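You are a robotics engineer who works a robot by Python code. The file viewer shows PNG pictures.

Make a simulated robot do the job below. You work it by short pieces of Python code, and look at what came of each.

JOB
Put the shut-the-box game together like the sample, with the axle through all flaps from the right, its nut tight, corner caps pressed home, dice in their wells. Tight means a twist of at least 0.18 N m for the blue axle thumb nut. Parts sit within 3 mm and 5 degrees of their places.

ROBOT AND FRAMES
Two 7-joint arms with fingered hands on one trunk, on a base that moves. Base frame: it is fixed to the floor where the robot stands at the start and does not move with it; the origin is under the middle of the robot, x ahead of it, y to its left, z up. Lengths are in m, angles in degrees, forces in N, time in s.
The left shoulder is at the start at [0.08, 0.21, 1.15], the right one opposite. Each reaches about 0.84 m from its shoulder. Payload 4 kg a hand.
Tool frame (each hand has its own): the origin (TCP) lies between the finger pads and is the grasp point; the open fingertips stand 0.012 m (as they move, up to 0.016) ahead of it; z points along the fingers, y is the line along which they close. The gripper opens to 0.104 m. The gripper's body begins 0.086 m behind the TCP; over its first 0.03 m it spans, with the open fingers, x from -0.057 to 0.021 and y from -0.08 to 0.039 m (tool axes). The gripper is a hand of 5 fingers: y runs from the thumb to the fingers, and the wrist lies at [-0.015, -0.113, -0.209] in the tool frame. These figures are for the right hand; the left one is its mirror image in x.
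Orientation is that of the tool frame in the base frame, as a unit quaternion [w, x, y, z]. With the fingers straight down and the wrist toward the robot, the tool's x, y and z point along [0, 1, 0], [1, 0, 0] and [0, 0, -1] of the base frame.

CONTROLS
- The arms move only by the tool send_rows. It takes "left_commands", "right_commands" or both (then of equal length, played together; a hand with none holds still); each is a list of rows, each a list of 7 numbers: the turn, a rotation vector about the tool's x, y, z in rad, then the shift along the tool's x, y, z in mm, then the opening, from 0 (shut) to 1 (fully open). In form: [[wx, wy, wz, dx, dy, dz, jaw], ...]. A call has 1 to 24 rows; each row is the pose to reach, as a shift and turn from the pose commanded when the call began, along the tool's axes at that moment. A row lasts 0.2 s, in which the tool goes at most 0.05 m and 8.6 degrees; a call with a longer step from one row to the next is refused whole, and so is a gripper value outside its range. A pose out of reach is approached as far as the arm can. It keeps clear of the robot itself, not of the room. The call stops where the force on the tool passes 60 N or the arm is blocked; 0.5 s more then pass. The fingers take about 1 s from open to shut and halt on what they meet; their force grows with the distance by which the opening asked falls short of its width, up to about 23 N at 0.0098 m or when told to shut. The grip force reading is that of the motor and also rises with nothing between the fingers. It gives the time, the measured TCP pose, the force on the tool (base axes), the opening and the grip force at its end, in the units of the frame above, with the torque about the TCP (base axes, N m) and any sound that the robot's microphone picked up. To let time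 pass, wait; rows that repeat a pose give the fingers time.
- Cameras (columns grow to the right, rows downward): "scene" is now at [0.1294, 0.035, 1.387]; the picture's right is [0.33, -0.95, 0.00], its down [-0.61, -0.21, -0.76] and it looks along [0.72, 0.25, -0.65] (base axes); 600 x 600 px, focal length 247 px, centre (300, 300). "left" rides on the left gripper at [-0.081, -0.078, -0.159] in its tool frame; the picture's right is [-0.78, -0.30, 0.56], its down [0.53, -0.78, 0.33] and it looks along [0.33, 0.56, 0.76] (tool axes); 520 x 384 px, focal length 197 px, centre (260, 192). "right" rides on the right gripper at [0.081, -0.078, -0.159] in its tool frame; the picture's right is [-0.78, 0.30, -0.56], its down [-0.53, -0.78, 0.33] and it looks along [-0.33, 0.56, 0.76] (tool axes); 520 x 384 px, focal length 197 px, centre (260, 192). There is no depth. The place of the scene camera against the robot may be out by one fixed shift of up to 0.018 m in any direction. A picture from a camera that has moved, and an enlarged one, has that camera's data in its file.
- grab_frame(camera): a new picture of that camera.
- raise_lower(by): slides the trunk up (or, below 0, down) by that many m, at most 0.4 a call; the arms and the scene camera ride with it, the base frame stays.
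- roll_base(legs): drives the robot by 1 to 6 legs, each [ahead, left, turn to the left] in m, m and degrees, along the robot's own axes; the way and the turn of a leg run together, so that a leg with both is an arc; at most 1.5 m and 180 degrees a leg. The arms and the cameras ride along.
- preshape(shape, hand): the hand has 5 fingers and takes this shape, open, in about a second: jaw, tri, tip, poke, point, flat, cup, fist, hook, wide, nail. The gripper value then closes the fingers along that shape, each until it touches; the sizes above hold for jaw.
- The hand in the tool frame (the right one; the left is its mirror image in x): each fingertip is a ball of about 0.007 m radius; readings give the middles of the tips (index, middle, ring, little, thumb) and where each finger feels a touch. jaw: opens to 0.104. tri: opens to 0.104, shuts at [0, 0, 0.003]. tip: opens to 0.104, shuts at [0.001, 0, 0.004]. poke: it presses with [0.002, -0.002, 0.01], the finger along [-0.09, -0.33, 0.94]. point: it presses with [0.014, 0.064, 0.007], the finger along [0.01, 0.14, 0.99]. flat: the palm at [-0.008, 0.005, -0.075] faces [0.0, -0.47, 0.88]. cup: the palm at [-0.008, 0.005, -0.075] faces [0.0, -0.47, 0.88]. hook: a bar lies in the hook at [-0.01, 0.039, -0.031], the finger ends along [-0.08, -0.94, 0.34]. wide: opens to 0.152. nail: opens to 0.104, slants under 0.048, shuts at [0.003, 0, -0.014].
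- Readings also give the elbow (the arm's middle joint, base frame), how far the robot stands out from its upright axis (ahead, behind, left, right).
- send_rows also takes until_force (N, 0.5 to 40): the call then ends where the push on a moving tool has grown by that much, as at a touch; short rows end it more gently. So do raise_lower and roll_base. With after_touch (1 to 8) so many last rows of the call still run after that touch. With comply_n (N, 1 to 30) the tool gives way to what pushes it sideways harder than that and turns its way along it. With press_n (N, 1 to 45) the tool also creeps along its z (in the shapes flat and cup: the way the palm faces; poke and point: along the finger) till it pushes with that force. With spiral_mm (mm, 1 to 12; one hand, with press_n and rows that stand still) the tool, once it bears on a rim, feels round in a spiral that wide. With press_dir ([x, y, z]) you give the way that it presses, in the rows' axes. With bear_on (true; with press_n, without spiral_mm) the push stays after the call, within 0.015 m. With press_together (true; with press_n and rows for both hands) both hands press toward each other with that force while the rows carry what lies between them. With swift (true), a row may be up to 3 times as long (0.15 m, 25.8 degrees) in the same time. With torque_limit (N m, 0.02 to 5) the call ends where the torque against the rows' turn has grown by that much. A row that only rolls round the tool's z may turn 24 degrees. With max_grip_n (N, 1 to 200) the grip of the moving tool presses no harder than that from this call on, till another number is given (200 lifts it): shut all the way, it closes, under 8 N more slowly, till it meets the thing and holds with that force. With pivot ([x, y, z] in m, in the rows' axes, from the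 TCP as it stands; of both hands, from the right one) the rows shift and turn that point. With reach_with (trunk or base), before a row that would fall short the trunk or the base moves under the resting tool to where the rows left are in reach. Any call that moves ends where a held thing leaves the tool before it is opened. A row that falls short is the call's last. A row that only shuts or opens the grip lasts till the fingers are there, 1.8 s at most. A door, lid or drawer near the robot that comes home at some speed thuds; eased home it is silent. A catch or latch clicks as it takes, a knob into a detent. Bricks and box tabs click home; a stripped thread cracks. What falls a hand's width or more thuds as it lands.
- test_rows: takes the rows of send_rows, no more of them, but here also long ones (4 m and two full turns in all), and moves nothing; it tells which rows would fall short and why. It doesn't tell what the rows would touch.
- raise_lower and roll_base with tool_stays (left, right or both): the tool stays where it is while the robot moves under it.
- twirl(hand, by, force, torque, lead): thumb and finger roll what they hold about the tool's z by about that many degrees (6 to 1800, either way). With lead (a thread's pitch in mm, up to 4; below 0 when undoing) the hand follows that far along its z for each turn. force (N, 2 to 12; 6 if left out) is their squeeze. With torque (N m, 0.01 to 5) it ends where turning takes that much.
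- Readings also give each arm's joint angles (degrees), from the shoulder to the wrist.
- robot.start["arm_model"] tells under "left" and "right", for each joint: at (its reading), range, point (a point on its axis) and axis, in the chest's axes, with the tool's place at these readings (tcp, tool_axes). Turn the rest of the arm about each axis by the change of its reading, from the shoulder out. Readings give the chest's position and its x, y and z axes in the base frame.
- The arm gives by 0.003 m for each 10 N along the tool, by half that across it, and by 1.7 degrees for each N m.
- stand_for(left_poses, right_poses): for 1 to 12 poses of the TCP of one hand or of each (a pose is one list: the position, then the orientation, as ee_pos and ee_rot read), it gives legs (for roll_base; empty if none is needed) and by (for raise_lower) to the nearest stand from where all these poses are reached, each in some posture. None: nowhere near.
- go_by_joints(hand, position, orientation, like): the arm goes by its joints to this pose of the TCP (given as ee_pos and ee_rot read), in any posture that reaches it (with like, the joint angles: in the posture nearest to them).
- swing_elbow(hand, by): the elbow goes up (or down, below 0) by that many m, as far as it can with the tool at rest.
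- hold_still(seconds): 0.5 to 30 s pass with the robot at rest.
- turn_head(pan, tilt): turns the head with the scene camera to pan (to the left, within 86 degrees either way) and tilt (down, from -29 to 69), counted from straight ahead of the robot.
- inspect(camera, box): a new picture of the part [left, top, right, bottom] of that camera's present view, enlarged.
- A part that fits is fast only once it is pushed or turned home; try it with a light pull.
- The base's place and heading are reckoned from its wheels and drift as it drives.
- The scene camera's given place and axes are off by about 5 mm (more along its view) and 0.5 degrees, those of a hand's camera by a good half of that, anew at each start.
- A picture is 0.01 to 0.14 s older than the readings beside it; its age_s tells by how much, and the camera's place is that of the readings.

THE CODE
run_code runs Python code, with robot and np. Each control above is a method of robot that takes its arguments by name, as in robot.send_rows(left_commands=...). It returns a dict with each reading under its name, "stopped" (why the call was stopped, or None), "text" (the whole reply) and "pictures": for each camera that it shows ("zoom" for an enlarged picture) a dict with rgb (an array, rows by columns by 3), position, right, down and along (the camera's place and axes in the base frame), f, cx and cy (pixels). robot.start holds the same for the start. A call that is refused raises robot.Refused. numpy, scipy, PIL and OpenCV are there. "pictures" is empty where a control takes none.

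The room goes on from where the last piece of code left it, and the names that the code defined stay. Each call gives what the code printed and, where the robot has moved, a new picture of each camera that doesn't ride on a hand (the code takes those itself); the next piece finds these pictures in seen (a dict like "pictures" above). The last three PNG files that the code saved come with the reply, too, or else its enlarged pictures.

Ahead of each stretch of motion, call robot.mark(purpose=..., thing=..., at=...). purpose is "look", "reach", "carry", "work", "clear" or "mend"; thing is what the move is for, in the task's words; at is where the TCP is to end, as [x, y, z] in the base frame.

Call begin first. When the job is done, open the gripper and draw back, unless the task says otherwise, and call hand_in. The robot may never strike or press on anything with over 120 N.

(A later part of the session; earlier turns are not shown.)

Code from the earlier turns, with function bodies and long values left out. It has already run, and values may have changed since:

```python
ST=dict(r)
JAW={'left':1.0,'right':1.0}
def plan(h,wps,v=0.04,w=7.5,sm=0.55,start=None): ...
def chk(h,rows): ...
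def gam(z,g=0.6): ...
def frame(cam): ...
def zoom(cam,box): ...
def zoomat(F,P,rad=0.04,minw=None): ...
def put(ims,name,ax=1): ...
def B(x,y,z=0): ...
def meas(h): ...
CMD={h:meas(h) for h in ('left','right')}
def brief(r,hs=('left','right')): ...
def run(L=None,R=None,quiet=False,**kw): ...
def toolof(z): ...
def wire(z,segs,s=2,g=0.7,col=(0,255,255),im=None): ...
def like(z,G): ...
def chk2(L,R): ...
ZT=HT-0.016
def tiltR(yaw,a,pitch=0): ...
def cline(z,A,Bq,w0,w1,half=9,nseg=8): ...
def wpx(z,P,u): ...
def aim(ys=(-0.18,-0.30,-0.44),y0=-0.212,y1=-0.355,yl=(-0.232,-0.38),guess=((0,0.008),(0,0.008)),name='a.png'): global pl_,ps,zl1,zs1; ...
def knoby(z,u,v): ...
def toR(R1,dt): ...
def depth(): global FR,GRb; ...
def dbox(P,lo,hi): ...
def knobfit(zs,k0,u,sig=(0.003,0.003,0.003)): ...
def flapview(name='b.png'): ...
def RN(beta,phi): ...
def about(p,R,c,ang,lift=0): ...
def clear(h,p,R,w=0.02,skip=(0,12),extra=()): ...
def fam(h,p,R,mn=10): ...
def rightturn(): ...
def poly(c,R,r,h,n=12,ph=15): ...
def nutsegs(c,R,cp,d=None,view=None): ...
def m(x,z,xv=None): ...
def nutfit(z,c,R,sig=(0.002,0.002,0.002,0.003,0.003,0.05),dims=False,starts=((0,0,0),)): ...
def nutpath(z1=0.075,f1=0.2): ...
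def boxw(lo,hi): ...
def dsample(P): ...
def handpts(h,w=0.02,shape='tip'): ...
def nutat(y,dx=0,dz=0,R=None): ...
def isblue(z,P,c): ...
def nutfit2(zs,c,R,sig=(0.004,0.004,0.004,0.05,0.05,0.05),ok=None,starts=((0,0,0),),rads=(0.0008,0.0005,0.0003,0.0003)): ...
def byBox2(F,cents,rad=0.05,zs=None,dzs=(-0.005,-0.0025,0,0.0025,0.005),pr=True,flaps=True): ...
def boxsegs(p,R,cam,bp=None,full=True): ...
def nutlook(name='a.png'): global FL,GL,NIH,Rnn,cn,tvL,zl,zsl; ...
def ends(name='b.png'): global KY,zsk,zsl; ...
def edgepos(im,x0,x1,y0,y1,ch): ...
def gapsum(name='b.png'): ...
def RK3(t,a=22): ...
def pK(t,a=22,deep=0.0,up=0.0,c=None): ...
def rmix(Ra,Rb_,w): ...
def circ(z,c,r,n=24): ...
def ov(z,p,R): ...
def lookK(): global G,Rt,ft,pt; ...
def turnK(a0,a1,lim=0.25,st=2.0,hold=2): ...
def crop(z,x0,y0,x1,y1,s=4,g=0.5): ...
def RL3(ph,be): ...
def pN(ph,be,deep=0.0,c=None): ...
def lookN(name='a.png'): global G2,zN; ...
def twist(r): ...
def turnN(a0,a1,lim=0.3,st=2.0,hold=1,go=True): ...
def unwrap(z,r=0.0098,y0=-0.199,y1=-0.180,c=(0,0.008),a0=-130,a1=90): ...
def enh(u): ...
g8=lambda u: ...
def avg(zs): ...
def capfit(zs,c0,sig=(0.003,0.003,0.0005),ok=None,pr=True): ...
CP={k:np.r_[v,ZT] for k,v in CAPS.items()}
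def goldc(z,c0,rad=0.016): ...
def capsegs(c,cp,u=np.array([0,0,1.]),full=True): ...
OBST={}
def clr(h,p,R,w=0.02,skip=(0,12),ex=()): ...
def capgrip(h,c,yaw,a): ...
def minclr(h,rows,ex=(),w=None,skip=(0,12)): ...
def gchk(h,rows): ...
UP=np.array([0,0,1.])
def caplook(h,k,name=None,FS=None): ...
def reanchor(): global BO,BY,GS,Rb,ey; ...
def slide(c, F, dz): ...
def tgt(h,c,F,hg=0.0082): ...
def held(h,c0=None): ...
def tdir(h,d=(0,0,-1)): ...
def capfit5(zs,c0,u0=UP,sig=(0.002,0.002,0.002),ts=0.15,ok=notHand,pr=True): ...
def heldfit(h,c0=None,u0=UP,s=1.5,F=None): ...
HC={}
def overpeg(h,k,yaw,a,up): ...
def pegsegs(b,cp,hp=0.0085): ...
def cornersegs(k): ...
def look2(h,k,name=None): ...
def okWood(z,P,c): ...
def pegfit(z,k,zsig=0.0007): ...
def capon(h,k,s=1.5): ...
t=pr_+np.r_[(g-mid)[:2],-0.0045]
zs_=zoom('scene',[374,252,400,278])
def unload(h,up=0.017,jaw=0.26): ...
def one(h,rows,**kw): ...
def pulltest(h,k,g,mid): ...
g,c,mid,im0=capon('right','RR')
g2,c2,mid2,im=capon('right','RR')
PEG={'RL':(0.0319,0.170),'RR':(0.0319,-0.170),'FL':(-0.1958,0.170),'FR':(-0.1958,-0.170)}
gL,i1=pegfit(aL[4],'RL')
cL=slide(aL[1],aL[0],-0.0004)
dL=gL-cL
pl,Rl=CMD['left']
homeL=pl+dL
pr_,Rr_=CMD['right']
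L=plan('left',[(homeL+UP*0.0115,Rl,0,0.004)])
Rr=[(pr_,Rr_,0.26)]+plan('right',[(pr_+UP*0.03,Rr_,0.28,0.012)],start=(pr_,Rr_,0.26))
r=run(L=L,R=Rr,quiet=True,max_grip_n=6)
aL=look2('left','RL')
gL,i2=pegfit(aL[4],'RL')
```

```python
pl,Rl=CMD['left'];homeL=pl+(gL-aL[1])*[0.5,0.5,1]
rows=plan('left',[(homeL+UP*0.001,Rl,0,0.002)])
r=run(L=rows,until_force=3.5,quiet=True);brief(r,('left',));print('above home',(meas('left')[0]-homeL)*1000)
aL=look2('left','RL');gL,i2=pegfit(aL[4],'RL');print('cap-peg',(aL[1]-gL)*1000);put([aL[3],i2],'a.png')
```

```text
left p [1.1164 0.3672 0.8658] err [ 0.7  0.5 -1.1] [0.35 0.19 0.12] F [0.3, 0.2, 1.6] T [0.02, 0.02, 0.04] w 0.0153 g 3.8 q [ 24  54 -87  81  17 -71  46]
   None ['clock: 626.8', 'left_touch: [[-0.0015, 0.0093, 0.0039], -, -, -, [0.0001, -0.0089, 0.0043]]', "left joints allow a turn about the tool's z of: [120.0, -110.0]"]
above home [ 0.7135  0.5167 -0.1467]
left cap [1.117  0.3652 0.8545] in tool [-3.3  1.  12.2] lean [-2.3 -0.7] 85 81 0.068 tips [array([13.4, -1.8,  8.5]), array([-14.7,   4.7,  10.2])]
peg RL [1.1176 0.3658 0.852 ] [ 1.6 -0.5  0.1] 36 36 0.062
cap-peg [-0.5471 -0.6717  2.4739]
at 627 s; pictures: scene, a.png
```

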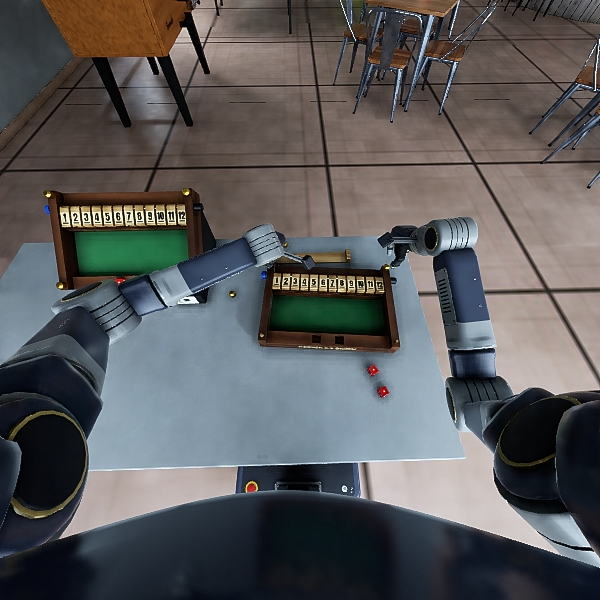

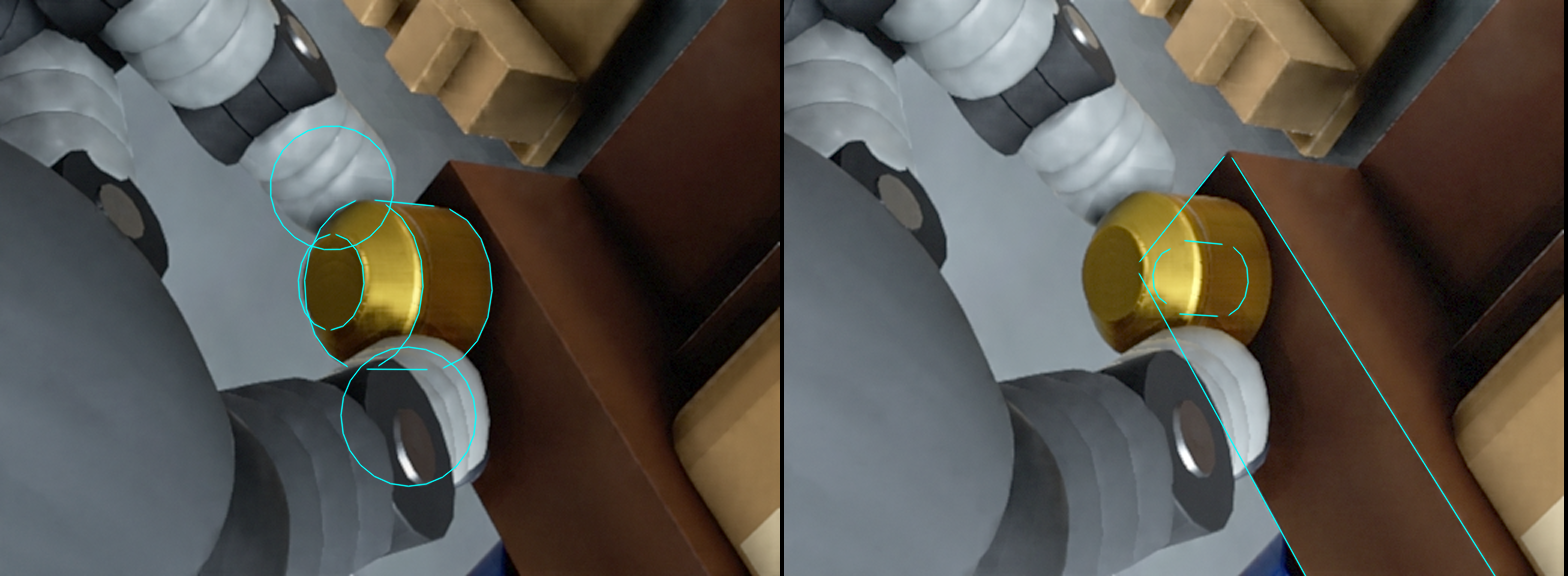

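```python
def toppose(h,R2,rise=0.020):
    p,R=CMD[h];m=np.array([0,0,0.0036]);pm=p+R@m
    return [(p,R,0.26)]+plan(h,[(pm+UP*rise*0.85-rmix(R,R2,0.6)@m,rmix(R,R2,0.6),0.26,0.008),(pm+UP*rise-R2@m,R2,0.03)],start=(p,R,0.26))
def presscap(h,k,g,mid,n=26):
    p,R=CMD[h];dz=max(0,(mid-g)[2]-0.0275);t=p+np.r_[(g-mid)[:2],-dz]
    r=one(h,[(p+(t-p)*0.6,R,0.0)]+[(t,R,0.0)]*7,press_n=n,max_grip_n=8,quiet=True);print(r[h+'_fingertips'][0],r[h+'_fingertips'][4]);return r
rows=toppose('left',tiltR(-15,0,0));print(minclr('left',rows),chk('left',rows))
robot.mark(purpose='work',thing='rear-left corner cap (press home)',at=[float(x) for x in gL+UP*0.027])
r=run(L=rows,quiet=True);brief(r,('left',))
g,c,mid,im0=capon('left','RL')
assert np.linalg.norm((c-g)[:2])<0.002 and (c-g)[2]<0.004
r=presscap('left','RL',g,mid)
g2,c2,mid2,im=capon('left','RL');put([im0,im],'a.png')
```

```text
{'box': (15, 0), 'peg': (23, 0)} every row is in reach
left p [1.1156 0.3684 0.885 ] err [-0.3  0.8 -2.1] [0.5  0.1  0.05] F [-0.5, -0.2, 0.0] T [0.0, -0.04, -0.01] w 0.0108 g 4.1 q [ 33  53 -83  84  29 -63  40]
   None ['clock: 629.3', "left joints allow a turn about the tool's z of: [120.0, -130.0]"]
peg RL [1.1164 0.3668 0.8514] [ 0.5  0.5 -0.6] 72 66 0.094
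left cap [1.1203 0.3635 0.8512] in tool [-3.7  5.5 34. ] lean [ 0.2 -4.4] 36 35 0.04 tips [array([ 3.5,  1.5, 31.3]), array([-12.8,   7.2,  31.5])]
cap-peg [ 3.9 -3.4 -0.1] tips mid - peg [-0.7  1.  31.2]
Traceback (most recent call last):
  File "code260", line 11, in <module>
    assert np.linalg.norm((c-g)[:2])<0.002 and (c-g)[2]<0.004
           ^^^^^^^^^^^^^^^^^^^^^^^^^^^^^^^^^^^^^^^^^^^^^^^^^^
AssertionError
at 629 s; pictures: scene, 2016_zoom.png, 2017_zoom.png
```

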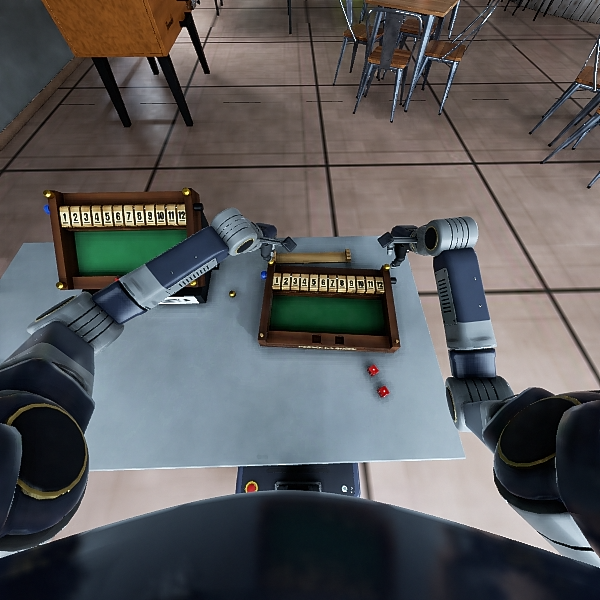

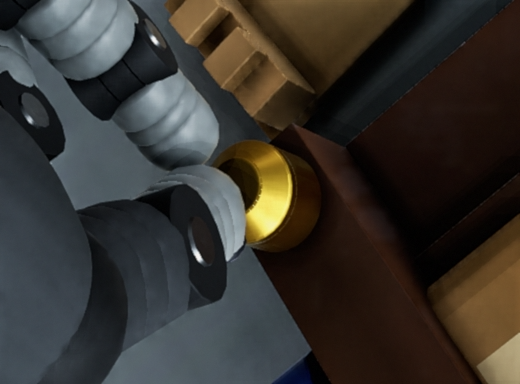

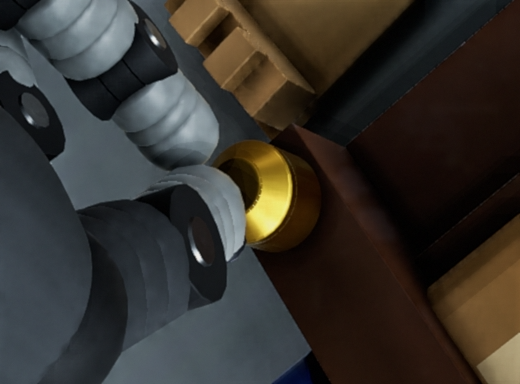

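```python
def heldfit(h,c0=None,u0=UP,s=1.5,F=None,useg=True):
    F=frame(h) if F is None else F;pt,Rt=toolof(F);ft=np.array(ST[h+'_fingertips'])
    c0=pt+Rt@np.array([0,0,0.0036])-u0*0.009 if c0 is None else c0
    z=like(zoomat(F,c0+u0*0.008,0.022),F);st=[c0+UP*d for d in (0,0.0012,0.0025)]+[c0+np.array(d) for d in ((0.0012,0,0),(-0.0012,0,0),(0,0.0012,0),(0,-0.0012,0))]
    if useg: st+=[goldc(z,c0)]
    res=[capfit5([z],c1,u0,pr=False) for c1 in st]
    c,u,inf,sg=max(res,key=lambda t:t[2]['inl'])
    print(h,'cap',c.round(4),'in tool',(Rt.T@(c-pt)*1000).round(1),'lean',np.degrees(u[:2]).round(1),inf['n'],inf['inl'],inf['med'],'tips',[((pt+Rt@ft[i]-c)*1000).round(1) for i in (0,4)])
    return c,u,F,wire(z,sg[0]+circ(z,pt+Rt@ft[0],0.007)+circ(z,pt+Rt@ft[4],0.007),s=s)
g,c,mid,im0=capon('left','RL')
assert np.linalg.norm((c-g)[:2])<0.002 and (c-g)[2]<0.004
r=presscap('left','RL',g,mid)
g2,c2,mid2,im=capon('left','RL');put([im0,im],'a.png')
```

```text
peg RL [1.1164 0.3669 0.8513] [ 0.5  0.5 -0.7] 71 69 0.106
left cap [1.1166 0.3672 0.8521] in tool [-1.   1.  33.1] lean [-0.8  0.1] 113 113 0.04 tips [array([ 7.3, -2.3, 30.4]), array([-9. ,  3.4, 30.6])]
cap-peg [0.1 0.4 0.8] tips mid - peg [-0.8  0.9 31.3]
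left p [1.1152 0.3662 0.8767] err [-1.5 -0.5 -6.6] [ 0.1  -0.5   0.05] F [-3.6, 2.7, 26.5] T [0.05, 0.13, 0.02] w 0.0 g 4.6 q [ 32  52 -83  83  28 -61  40]
   None ['clock: 631.4', 'left_mean force: [-2.21, 1.42, 19.69]', 'left_touch: [-, -, -, -, [0.0016, -0.0046, 0.0072]]', 'right_mean force: [0.02, 0.21, -0.05]', "left joints allow a turn about the tool's z of: [110.0, -120.0]", 'heard: snap']
[-0.0023, 0.0046, 0.0046] [0.0009, -0.0055, 0.0035]
peg RL [1.1183 0.3677 0.8516] [ 2.4  1.4 -0.3] 71 69 0.092
left cap [1.1173 0.3671 0.8531] in tool [ 0.1 -0.4 24.8] lean [-0.6 -0.2] 77 76 0.033 tips [array([ 3.9, -3.7, 20.3]), array([-5. ,  2. , 21.3])]
cap-peg [-1.  -0.6  1.5] tips mid - peg [-1.5 -1.5 22.2]
at 631 s; pictures: scene, a.png
```

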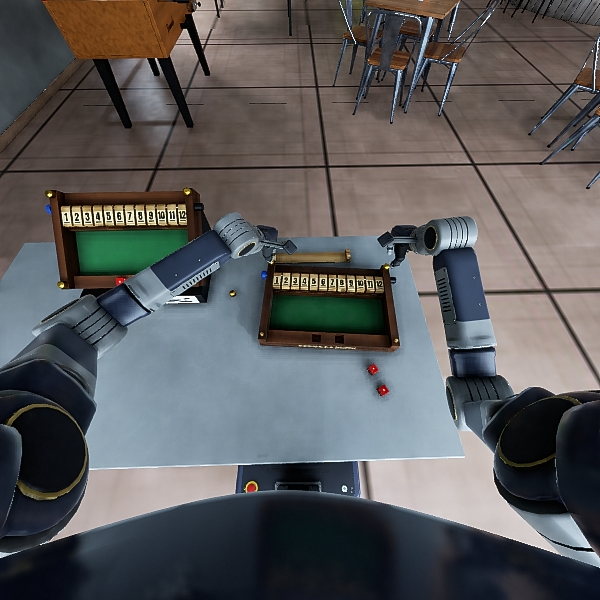

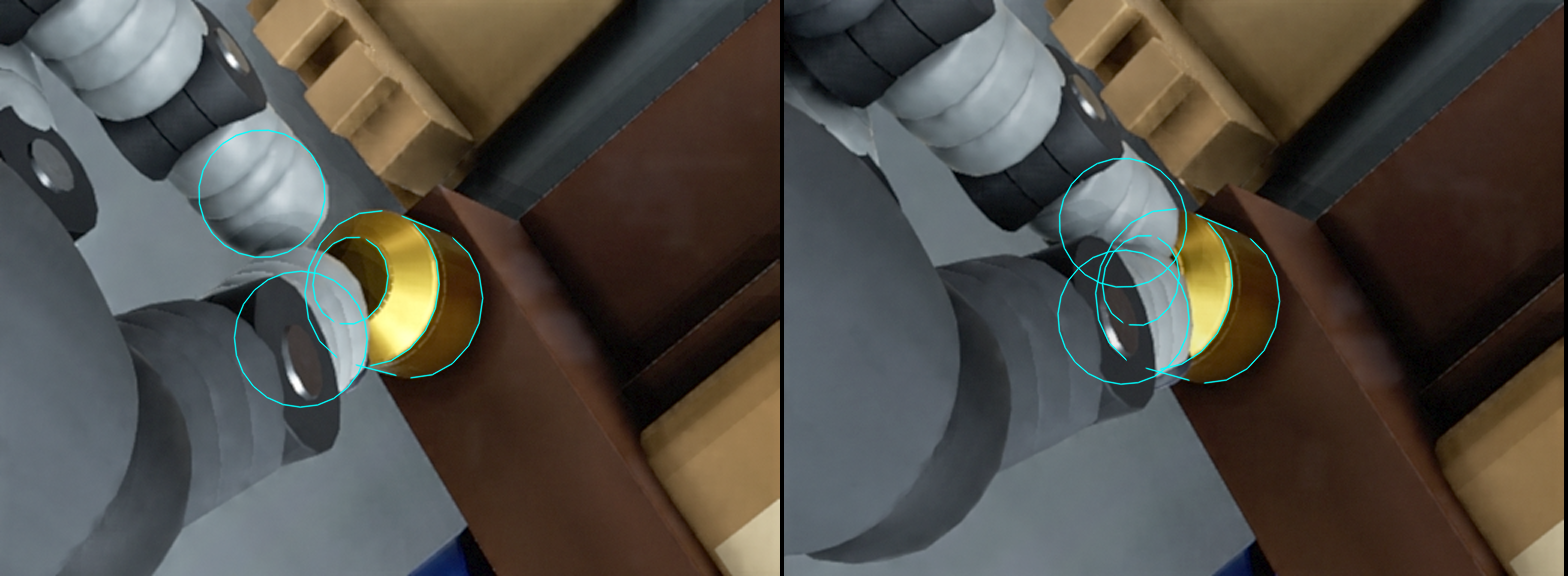

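```python
def pulltest(h,k,g,mid):
    p,R=CMD[h];t=p+(g+UP*0.0102-mid)
    r=one(h,plan(h,[(t,R,0.25)],v=0.008)+[(t,R,0.0)],quiet=True,max_grip_n=8);brief(r,(h,));z0=meas(h)[0][2];F0=r[h+'_ft_force']
    r=one(h,[(t+UP*0.0011,R,0.0),(t+UP*0.0022,R,0.0)]+[(t+UP*0.0022,R,0.0)]*2,quiet=True);print('pull',r.get(h+'_mean force'),'rose',round((meas(h)[0][2]-z0)*1000,1),r[h+'_fingertips'][0],r[h+'_fingertips'][4],[l for l in r['text'].split('\n') if 'heard' in l]);return r
r=unload('left',up=0.016);brief(r,('left',))
g,c,mid,im0=capon('left','RL')
robot.mark(purpose='work',thing='rear-left corner cap (light pull)',at=[float(x) for x in g+UP*0.014])
r=pulltest('left','RL',(g+c*[1,1,0]+g*[0,0,1])/2,mid)
g2,c2,mid2,im=capon('left','RL');put([im0,im],'a.png')
FS=frame('scene');z=zoomat(FS,CP['A']+UP*0.008,0.02,minw=24);CP['A'],imA=capfit([z],goldc(z,CP['A']));OBST['A']=CP['A']+UP*0.006;OBST['RL']=B(*PEG['RL'],0.0277)
pl,Rl=CMD['left'];pr_,Rr_=CMD['right']
def capgrip(h,c,yaw,a):
    R=tiltR(yaw,a,0);return c+[0,0,0.009]-R@np.array([0,0,0.0036]),R
pA,RA=capgrip('left',CP['A'],-10,13);pC,RC=capgrip('right',CP['C'],-8,14)
L=[(pl,Rl,0.26)]+plan('left',[(pl+UP*0.022,Rl,0.28,0.01),(pl+[-0.02,0.03,0.025],rmix(Rl,RA,0.4),0.3),(pA+[0.005,-0.015,0.05],RA,0.3),(pA+UP*0.016,RA,0.3)],v=0.025,start=(pl,Rl,0.26))
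Rr=[(pr_,Rr_,JAW['right'])]*2+plan('right',[(pr_+[0.03,0.05,0.012],rmix(Rr_,RC,0.2),0.3),(pC+[-0.012,-0.04,0.07],rmix(Rr_,RC,0.9),0.3),(pC+UP*0.016,RC,0.3,0.02)],v=0.035)
print(len(L),len(Rr),minclr('left',L,('A','RL')),minclr('right',Rr,('C',)),chk2(L,Rr)[0],gchk('left',L),gchk('right',Rr))
def hh(L,Rr):
    n=max(len(L),len(Rr));L=L+[L[-1]]*(n-len(L));Rr=Rr+[Rr[-1]]*(n-len(Rr));out=[]
    for (p,R,_),(q,S,_2) in zip(L,Rr):
        a=handpts('left',0.03);b=handpts('right',0.03);A=p+a[:,:3]@R.T;Bq=q+b[:,:3]@S.T
        out.append((np.linalg.norm(A[:,None]-Bq[None],axis=2)-a[:,3][:,None]-b[:,3][None]).min())
    return (np.array(out)*1000).round()
print(hh(L,Rr))
```

```text
left p [1.1166 0.3667 0.8789] err [0. 0. 0.] [0. 0. 0.] F [0.2, -1.0, 0.0] T [-0.02, 0.01, 0.04] w 0.0258 g 0.0 q [ 32  52 -83  84  29 -62  39]
   None ['clock: 632.7', "left joints allow a turn about the tool's z of: [120.0, -130.0]"]
peg RL [1.1175 0.367  0.8518] [ 1.6  0.7 -0.2] 43 43 0.077
left cap [1.1178 0.3669 0.851 ] in tool [-0.3  0.8 27.6] lean [-0.8  0.3] 136 135 0.042 tips [array([18.4, -4.4, 23.2]), array([-21.6,   6. ,  24.7])]
cap-peg [ 0.3 -0.1 -0.8] tips mid - peg [-1.3  0.7 23.2]
left p [1.1174 0.3674 0.8662] err [-0.6  1.4  0.3] [0. 0. 0.] F [0.6, -0.3, 0.0] T [0.02, 0.04, 0.03] w 0.0133 g 8.2 q [ 32  51 -83  82  28 -60  39]
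   None ['clock: 634.9', 'left_touch: [[-0.0011, 0.0069, 0.0041], -, -, -, [0.0001, -0.0108, 0.0027]]', "left joints allow a turn about the tool's z of: [110.0, -120.0]"]
pull [-0.35, 0.57, -2.54] rose -0.1 [-0.0012, 0.0109, 0.0041] [-0.0002, -0.017, 0.0026] []
peg RL [1.1167 0.3668 0.852 ] [0.8 0.5 0. ] 44 37 0.086
left cap [1.1173 0.3669 0.851 ] in tool [-0.5 -1.  14.7] lean [-1.3 -0. ] 97 96 0.038 tips [array([11.3, -3.8, 10.5]), array([-15.3,   4.4,  12.2])]
cap-peg [ 0.6  0.  -1. ] tips mid - peg [-1.4  0.4 10.3]
cap [1.0401 0.4849 0.8004] [ 0.9  0.6 -0. ] 60 58 0.065
12 15 {'box': (17, 0), 'peg': (22, 0), 'sample': (23, 11), 'table': (28, 11)} {'rest': (18, 14), 'table': (29, 14)} every row is in reach (45, [62, 40, -102, 98, 7, -65, 36]) (30, [-30, 51, 23, 32, -24, -43, 33])
[143. 142. 125. 105.  93.  91.  99. 113. 131. 151. 155. 150. 135. 122. 117.]
at 636 s; pictures: scene, a.png
```

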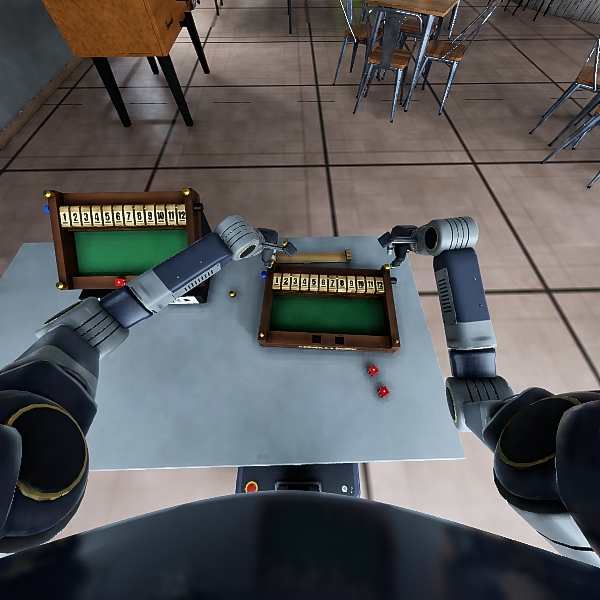

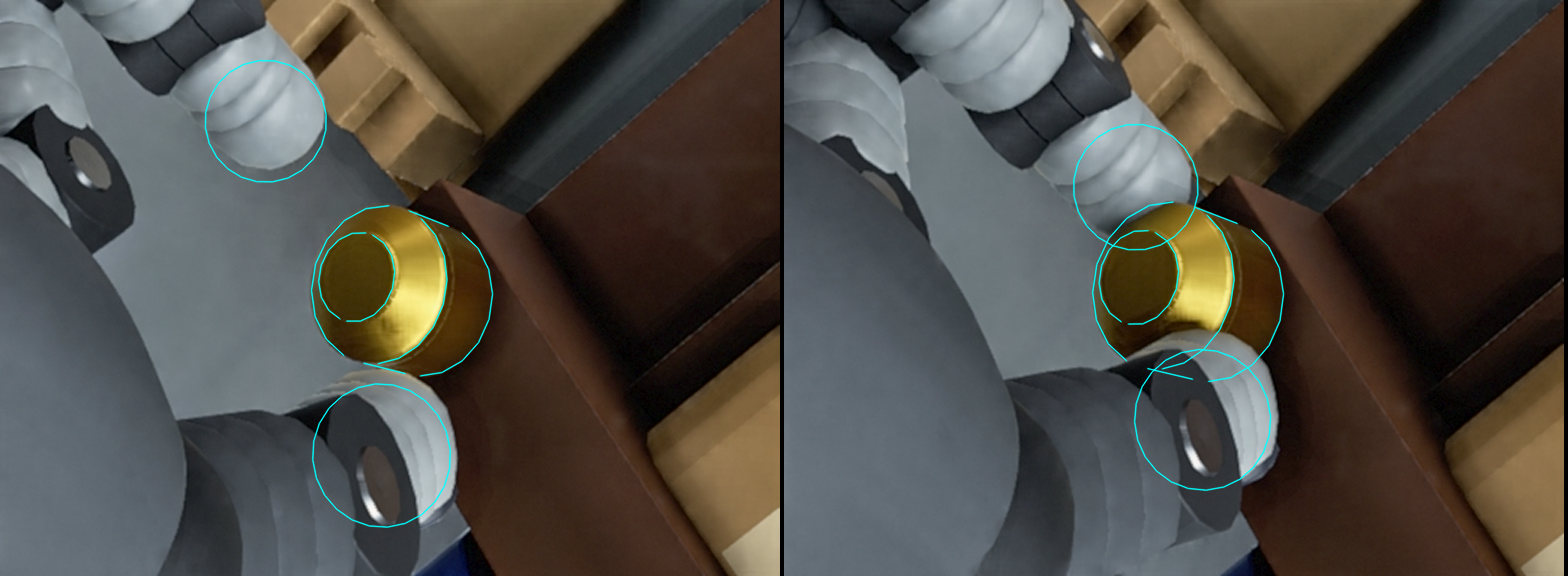

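```python
robot.mark(purpose='reach',thing='corner caps',at=[float(x) for x in pA])
r=run(L=L,R=Rr,quiet=True,max_grip_n=6);brief(r)
def aim(h,k):
    F=frame(h);c,u,_,im=heldfit(h,c0=CP[k],F=F,useg=(k!='C'));pt,Rt=toolof(F);ft=np.array(ST[h+'_fingertips'])
    return c,F,im,pt,Rt
oA=aim('left','A');oC=aim('right','C');put([oA[2],oC[2]],'a.png')
for h,o in (('left',oA),('right',oC)): print(h,'cap',o[0],'at ZT',slide(o[0],o[1],ZT-o[0][2]),'tool cam',o[3],'FK',meas(h)[0],'cmd',CMD[h][0])
print(CP)
```

```text
left p [1.0387 0.4842 0.8294] err [-1.2  0.1  0.5] [ 0.13  0.08 -0.11] F [0.1, -0.5, -0.2] T [-0.04, 0.04, -0.02] w 0.0289 g 0.1 q [  60   45 -105   99    8  -65   42]
right p [1.231  0.3284 0.8279] err [ 2.2 -0.9 -1. ] [-0.01 -0.32 -0.05] F [-0.1, 0.3, 0.3] T [-0.01, -0.02, -0.01] w 0.0299 g 0.0 q [-11  54 -43  33  14 -44  54]
   None ['clock: 640.7', "left joints allow a turn about the tool's z of: [200.0, -90.0]", "right joints allow a turn about the tool's z of: [30.0, -30.0]"]
left cap [1.0411 0.4874 0.7992] in tool [-4.6  2.  30.2] lean [-1.3 -0.5] 78 70 0.058 tips [array([21.3, -4.6, 26.5]), array([-24.8,   2.8,  26.8])]
right cap [1.2293 0.3306 0.8   ] in tool [-6.7 -3.3 28.7] lean [-1.   0.6] 88 88 0.039 tips [array([26.5, -3.1, 26.1]), array([-20.4,   3.2,  26.2])]
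left cap [1.0411 0.4874 0.7992] at ZT [1.0403 0.4866 0.8005] tool cam [1.0387 0.4854 0.8296] FK [1.0387 0.4842 0.8294] cmd [1.0399 0.4841 0.8289]
right cap [1.2293 0.3306 0.8   ] at ZT [1.2292 0.3307 0.8005] tool cam [1.2324 0.3297 0.8295] FK [1.231  0.3284 0.8279] cmd [1.2288 0.3293 0.8289]
{'A': array([1.0401, 0.4849, 0.8004]), 'B': array([1.1727, 0.4831, 0.8004]), 'C': array([1.2289, 0.3301, 0.8004]), 'D': array([1.2354, 0.0463, 0.8004])}
at 641 s; pictures: scene, a.png
```

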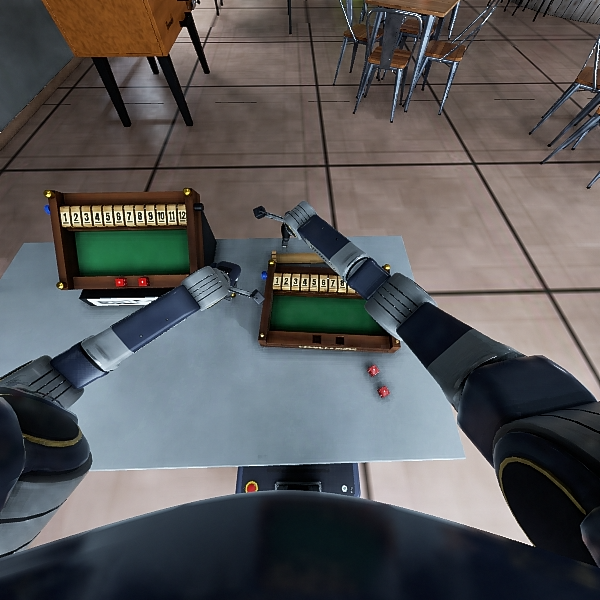

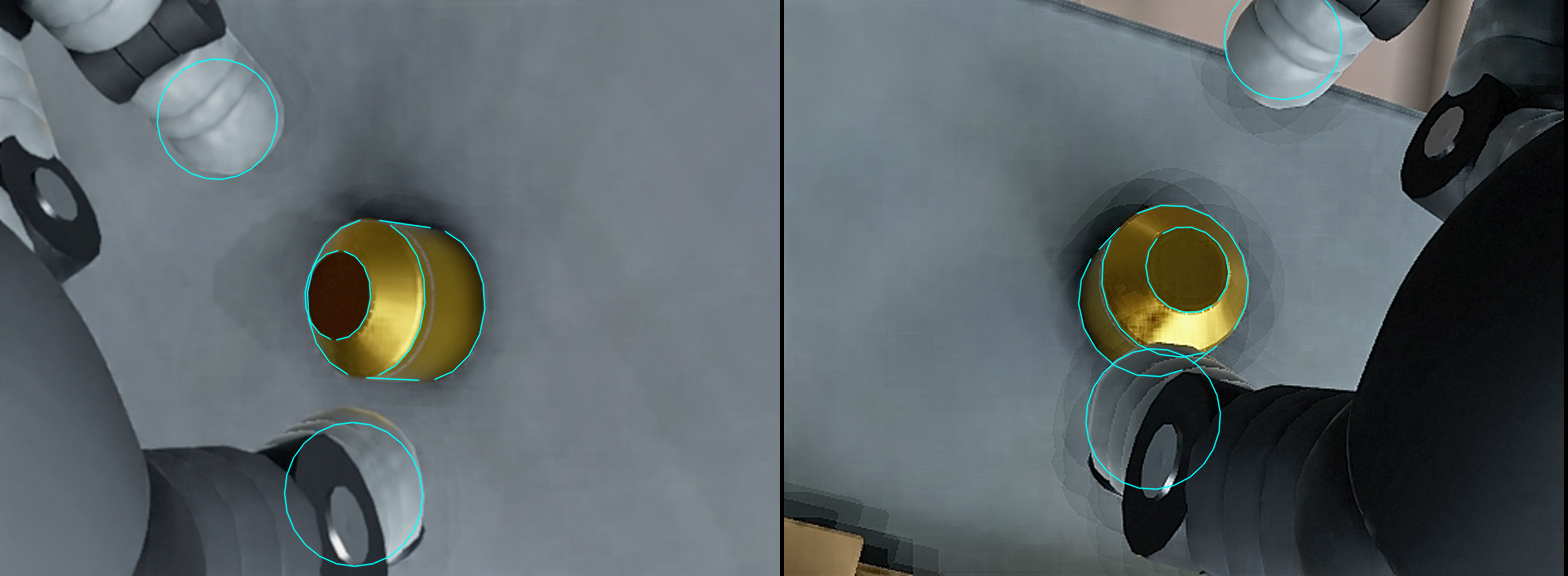

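```python
MX={'left':np.array([-0.0005,-0.0005,0.0034]),'right':np.array([0.0006,-0.0005,0.0034])}
def lat(h,o):
    c=slide(o[0],o[1],(ZT-o[0][2])*0.8);d=c-(o[3]+o[4]@MX[h]);d[2]=0;return d
tl=CMD['left'][0]+lat('left',oA)-UP*0.0157;tr=CMD['right'][0]+lat('right',oC)-UP*0.0152;Rl=CMD['left'][1];Rr_=CMD['right'][1]
L=plan('left',[(tl+UP*0.006,Rl,0.3),(tl,Rl,0.3,0.003)],v=0.007);Rr=plan('right',[(tr+UP*0.006,Rr_,0.3),(tr,Rr_,0.3,0.003)],v=0.007)
print(minclr('right',Rr,('C',)),minclr('left',L,('A',)))
r=run(L=L,R=Rr,quiet=True);brief(r)
oA=aim('left','A');oC=aim('right','C');put([oA[2],oC[2]],'a.png')
dl,dr=lat('left',oA),lat('right',oC);print(dl*1000,dr*1000,(Rl.T@dl*1000).round(1),(Rr_.T@dr*1000).round(1))
```

```text
{'table': (14, 4), 'rest': (7, 3)} {'table': (12, 4), 'sample': (22, 0)}
left p [1.0423 0.4858 0.8131] err [ 0.2  0.7 -0.1] [ 0.11 -0.08 -0.13] F [0.2, 0.7, 0.0] T [0.0, 0.03, 0.0] w 0.0291 g 0.1 q [  60   44 -106   96    7  -62   43]
right p [1.2277 0.3298 0.8137] err [1.8 0.9 0. ] [-0.02 -0.34  0.11] F [-0.1, 0.0, 0.1] T [0.04, 0.01, 0.02] w 0.0299 g 0.1 q [-11  53 -43  31  14 -42  55]
   None ['clock: 642.0', 'left_touch: [[-0.0027, 0.0246, 0.0133], -, -, -, -]', "left joints allow a turn about the tool's z of: [200.0, -110.0]", "right joints allow a turn about the tool's z of: [30.0, -20.0]"]
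left cap [1.0414 0.4859 0.7992] in tool [-3.  -1.  14.2] lean [-1.3 -1.2] 84 75 0.06 tips [array([24.6, -3.1, 10.6]), array([-21.6,   4.2,  10.8])]
right cap [1.2288 0.3308 0.7993] in tool [-3.   0.3 14.5] lean [-1.1  0.2] 85 84 0.038 tips [array([23. , -2.7, 11.5]), array([-23.9,   3.6,  11.5])]
[-1.1308 -0.512   0.    ] [ 0.3991 -0.6633  0.    ] [-0.7 -1.  -0.2] [-0.6  0.5 -0.1]
at 642 s; pictures: scene, a.png
```

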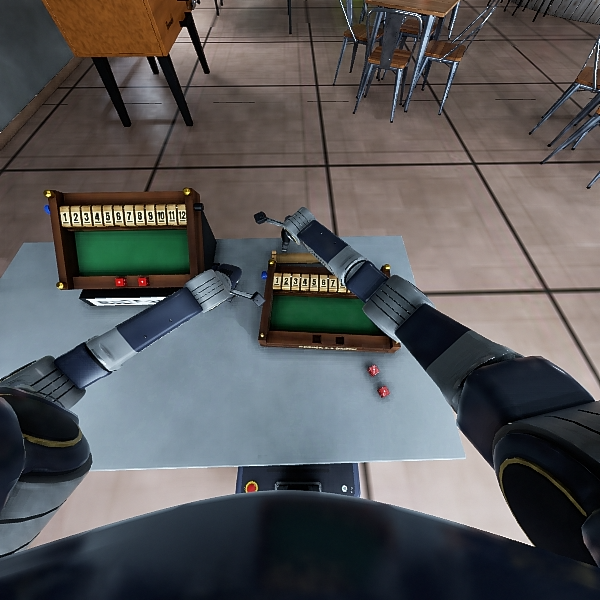

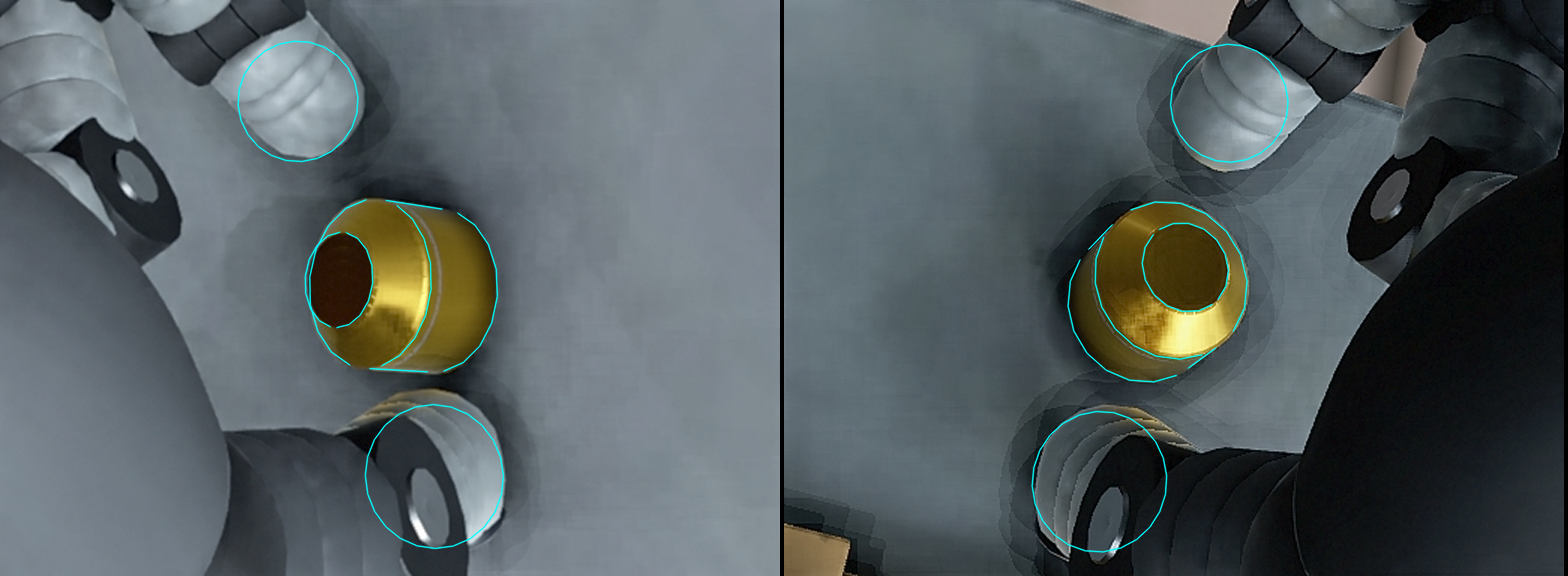

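```python
tl=CMD['left'][0]+dl+[0,-0.0004,0.0003];tr=CMD['right'][0]+dr*0.7-UP*0.0009
r=run(L=[(tl,Rl,0.26),(tl,Rl,0.0)],R=[(tr,Rr_,0.26),(tr,Rr_,0.0)],max_grip_n=6,quiet=True);brief(r);print(r['left_fingertips'],r['right_fingertips'])
oL=heldfit('left',c0=oA[0]);oR=heldfit('right',c0=oC[0],useg=False);put([oL[3],oR[3]],'a.png')
for h,o in (('left',oL),('right',oR)):
    pt,Rt=toolof(o[2]);HC[h]=(Rt.T@(slide(o[0],o[2],(ZT-o[0][2])*0.5)-pt),Rt.T@UP)
for k in 'AC': OBST.pop(k,None)
pl,Rl=CMD['left'];pr_,Rr_=CMD['right']
qL=overpeg('left','FL',0,13,0.018);qR=overpeg('right','FR',15,14,0.018)
L=plan('left',[(pl+UP*0.02,Rl,0,0.008),(pl+[-0.02,-0.012,0.062],rmix(Rl,qL[1],0.2),0),(qL[0]+[0.015,0.012,0.006],rmix(Rl,qL[1],0.85),0),(*qL,0,0.012)],v=0.025)
Rr=plan('right',[(pr_+UP*0.02,Rr_,0,0.008),(pr_+[-0.015,-0.015,0.075],rmix(Rr_,qR[1],0.1),0,0.025),(qR[0]+[0.03,0.022,0.012],rmix(Rr_,qR[1],0.9),0),(*qR,0,0.015)],v=0.038)
print(len(L),len(Rr),minclr('left',L,skip=()),minclr('right',Rr,skip=()),chk2(L,Rr)[0],gchk('left',L),gchk('right',Rr));print(hh(L,Rr))
```

```text
left p [1.0397 0.4862 0.8135] err [-1.2  2.  -0. ] [ 0.13  0.08 -0.11] F [-0.9, -0.2, 0.9] T [-0.01, 0.01, -0.01] w 0.0171 g 5.6 q [  60   44 -106   96    7  -62   43]
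right p [1.2285 0.3286 0.8129] err [2.3 0.2 0.1] [-0.02 -0.34  0.11] F [-0.1, 0.0, 0.8] T [0.0, 0.0, -0.04] w 0.0148 g 6.4 q [-12  53 -43  30  14 -41  55]
   None ['clock: 643.7', 'left_touch: [[-0.0014, 0.0088, 0.0029], -, -, -, [0.0004, -0.0095, 0.0029]]', 'right_touch: [[0.0014, 0.0086, 0.0029], -, -, -, [-0.0002, -0.0084, 0.003]]', "left joints allow a turn about the tool's z of: [200.0, -100.0]", "right joints allow a turn about the tool's z of: [30.0, -20.0]"]
[[-0.0002, 0.014, 0.0024], [0.0078, -0.0037, -0.0577], [0.0246, -0.005, -0.0655], [0.0374, -0.0048, -0.0696], [0.0005, -0.0153, 0.0033]] [[0.0009, 0.0133, 0.0039], [-0.0083, -0.0028, -0.0525], [-0.0248, -0.0067, -0.0601], [-0.0361, -0.0067, -0.0668], [-0.0003, -0.0147, 0.0029]]
left cap [1.0438 0.4863 0.7981] in tool [-1.6  2.1 15.6] lean [-1.2 -0.9] 75 69 0.043 tips [array([11.4, -3.7, 13.2]), array([-17.3,   2.4,  12.4])]
right cap [1.23   0.3299 0.7995] in tool [-2.7  0.8 13.1] lean [-5.1  1.1] 82 76 0.043 tips [array([12.4, -0.5,  9.9]), array([-15.5,   2. ,  10.3])]
13 20 {'table': (8, 0), 'sample': (23, 0), 'box': (22, 12), 'peg': (17, 12)} {'table': (7, 0), 'rest': (13, 0), 'box': (20, 19), 'peg': (16, 18)} every row is in reach (27, [20, -17, -58, 120, -43, -83, 25]) (26, [-21, -20, 51, 120, 48, -84, -32])
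[115. 115. 115. 116. 122. 128. 129. 130. 132. 123. 111.  98.  88.  88.  98. 115. 130. 140. 149. 152.]
at 644 s; pictures: scene, a.png
```

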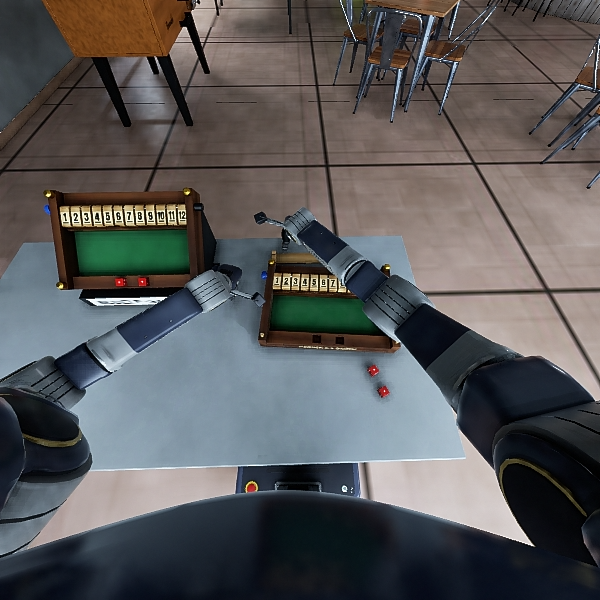

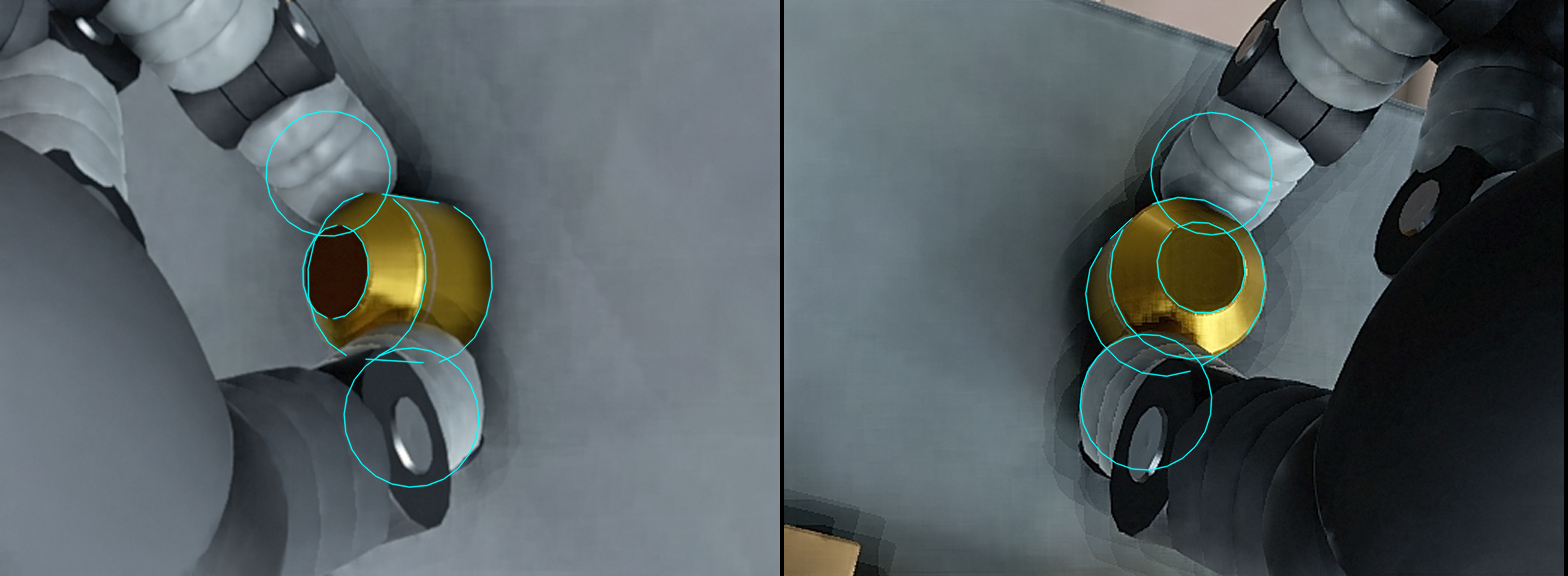

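```python
robot.mark(purpose='carry',thing='corner caps to the front pegs',at=[float(x) for x in qL[0]])
r=run(L=L,R=Rr,quiet=True);brief(r);print(r['left_fingertips'],r['right_fingertips'],r['left_elbow'],r['right_elbow'])
def look3(h,k):
    F=frame(h);pt,Rt=toolof(F)
    c,u,_,im=heldfit(h,c0=pt+Rt@HC[h][0],u0=Rt@HC[h][1],F=F,useg=False)
    z=like(zoomat(F,B(*PEG[k],0.03),0.03),F);g,im2=pegfit(z,k);print('cap-peg',((c-g)*1000).round(1))
    return dict(F=F,c=c,u=u,g=g,im=im,im2=im2,pt=pt,Rt=Rt)
aL=look3('left','FL');aR=look3('right','FR')
put([aL['im'],aR['im']],'a.png');put([aL['im2'],aR['im2']],'b.png')
```

```text
left p [0.8865 0.3825 0.8832] err [-0.8  1.1 -1.1] [-0.09 -0.07 -0.09] F [-0.4, -1.5, -0.4] T [0.02, 0.0, 0.01] w 0.0158 g 6.3 q [  48   29 -115  120  -13 -105   64]
right p [0.8653 0.0449 0.8819] err [ 1.   2.4 -0.9] [ 0.18 -0.07 -0.28] F [-0.8, 0.4, -0.4] T [0.03, -0.02, 0.01] w 0.0148 g 5.7 q [ 68 -12 -22 120  35 -99 -49]
   None ['clock: 648.2', 'left_touch: [[-0.0011, 0.0089, 0.0043], -, -, -, [0.0003, -0.0092, 0.0023]]', 'right_touch: [[0.0006, 0.0086, 0.0028], -, -, -, [0.0006, -0.0094, 0.0021]]', "left joints allow a turn about the tool's z of: [270.0, -20.0]", "right joints allow a turn about the tool's z of: [120.0, -40.0]"]
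[[-0.0008, 0.0139, 0.004], [0.0078, -0.0031, -0.0594], [0.0252, -0.0046, -0.0662], [0.0374, -0.0048, -0.0696], [-0.0003, -0.0143, 0.0026]] [[0.0009, 0.0133, 0.0039], [-0.008, -0.0022, -0.0576], [-0.0241, -0.0042, -0.0644], [-0.0371, -0.0054, -0.0696], [-0.0002, -0.0151, 0.0026]] [0.7271, 0.6329, 0.9974] [0.5884, 0.1631, 0.969]
left cap [0.8902 0.3826 0.8694] in tool [-2.4  1.3 14.6] lean [ 0.  -1.8] 83 83 0.063 tips [array([12.5, -0.9, 10.7]), array([-15.7,  -0.6,  12.2])]
peg FL [0.8899 0.3822 0.8521] [ 1.2 -0.2  0.2] 58 57 0.02
cap-peg [ 0.3  0.4 17.2]
right cap [0.8658 0.0458 0.8708] in tool [-1.7  0.4 11.7] lean [-4.1 -0.2] 107 100 0.067 tips [array([12.3,  3.9,  8.2]), array([-14.8,  -4.8,   9.1])]
peg FR [0.8639 0.0437 0.8519] [-0.8  0.4 -0.1] 53 52 0.021
cap-peg [ 1.9  2.1 18.9]
at 648 s; pictures: scene, a.png, b.png
```

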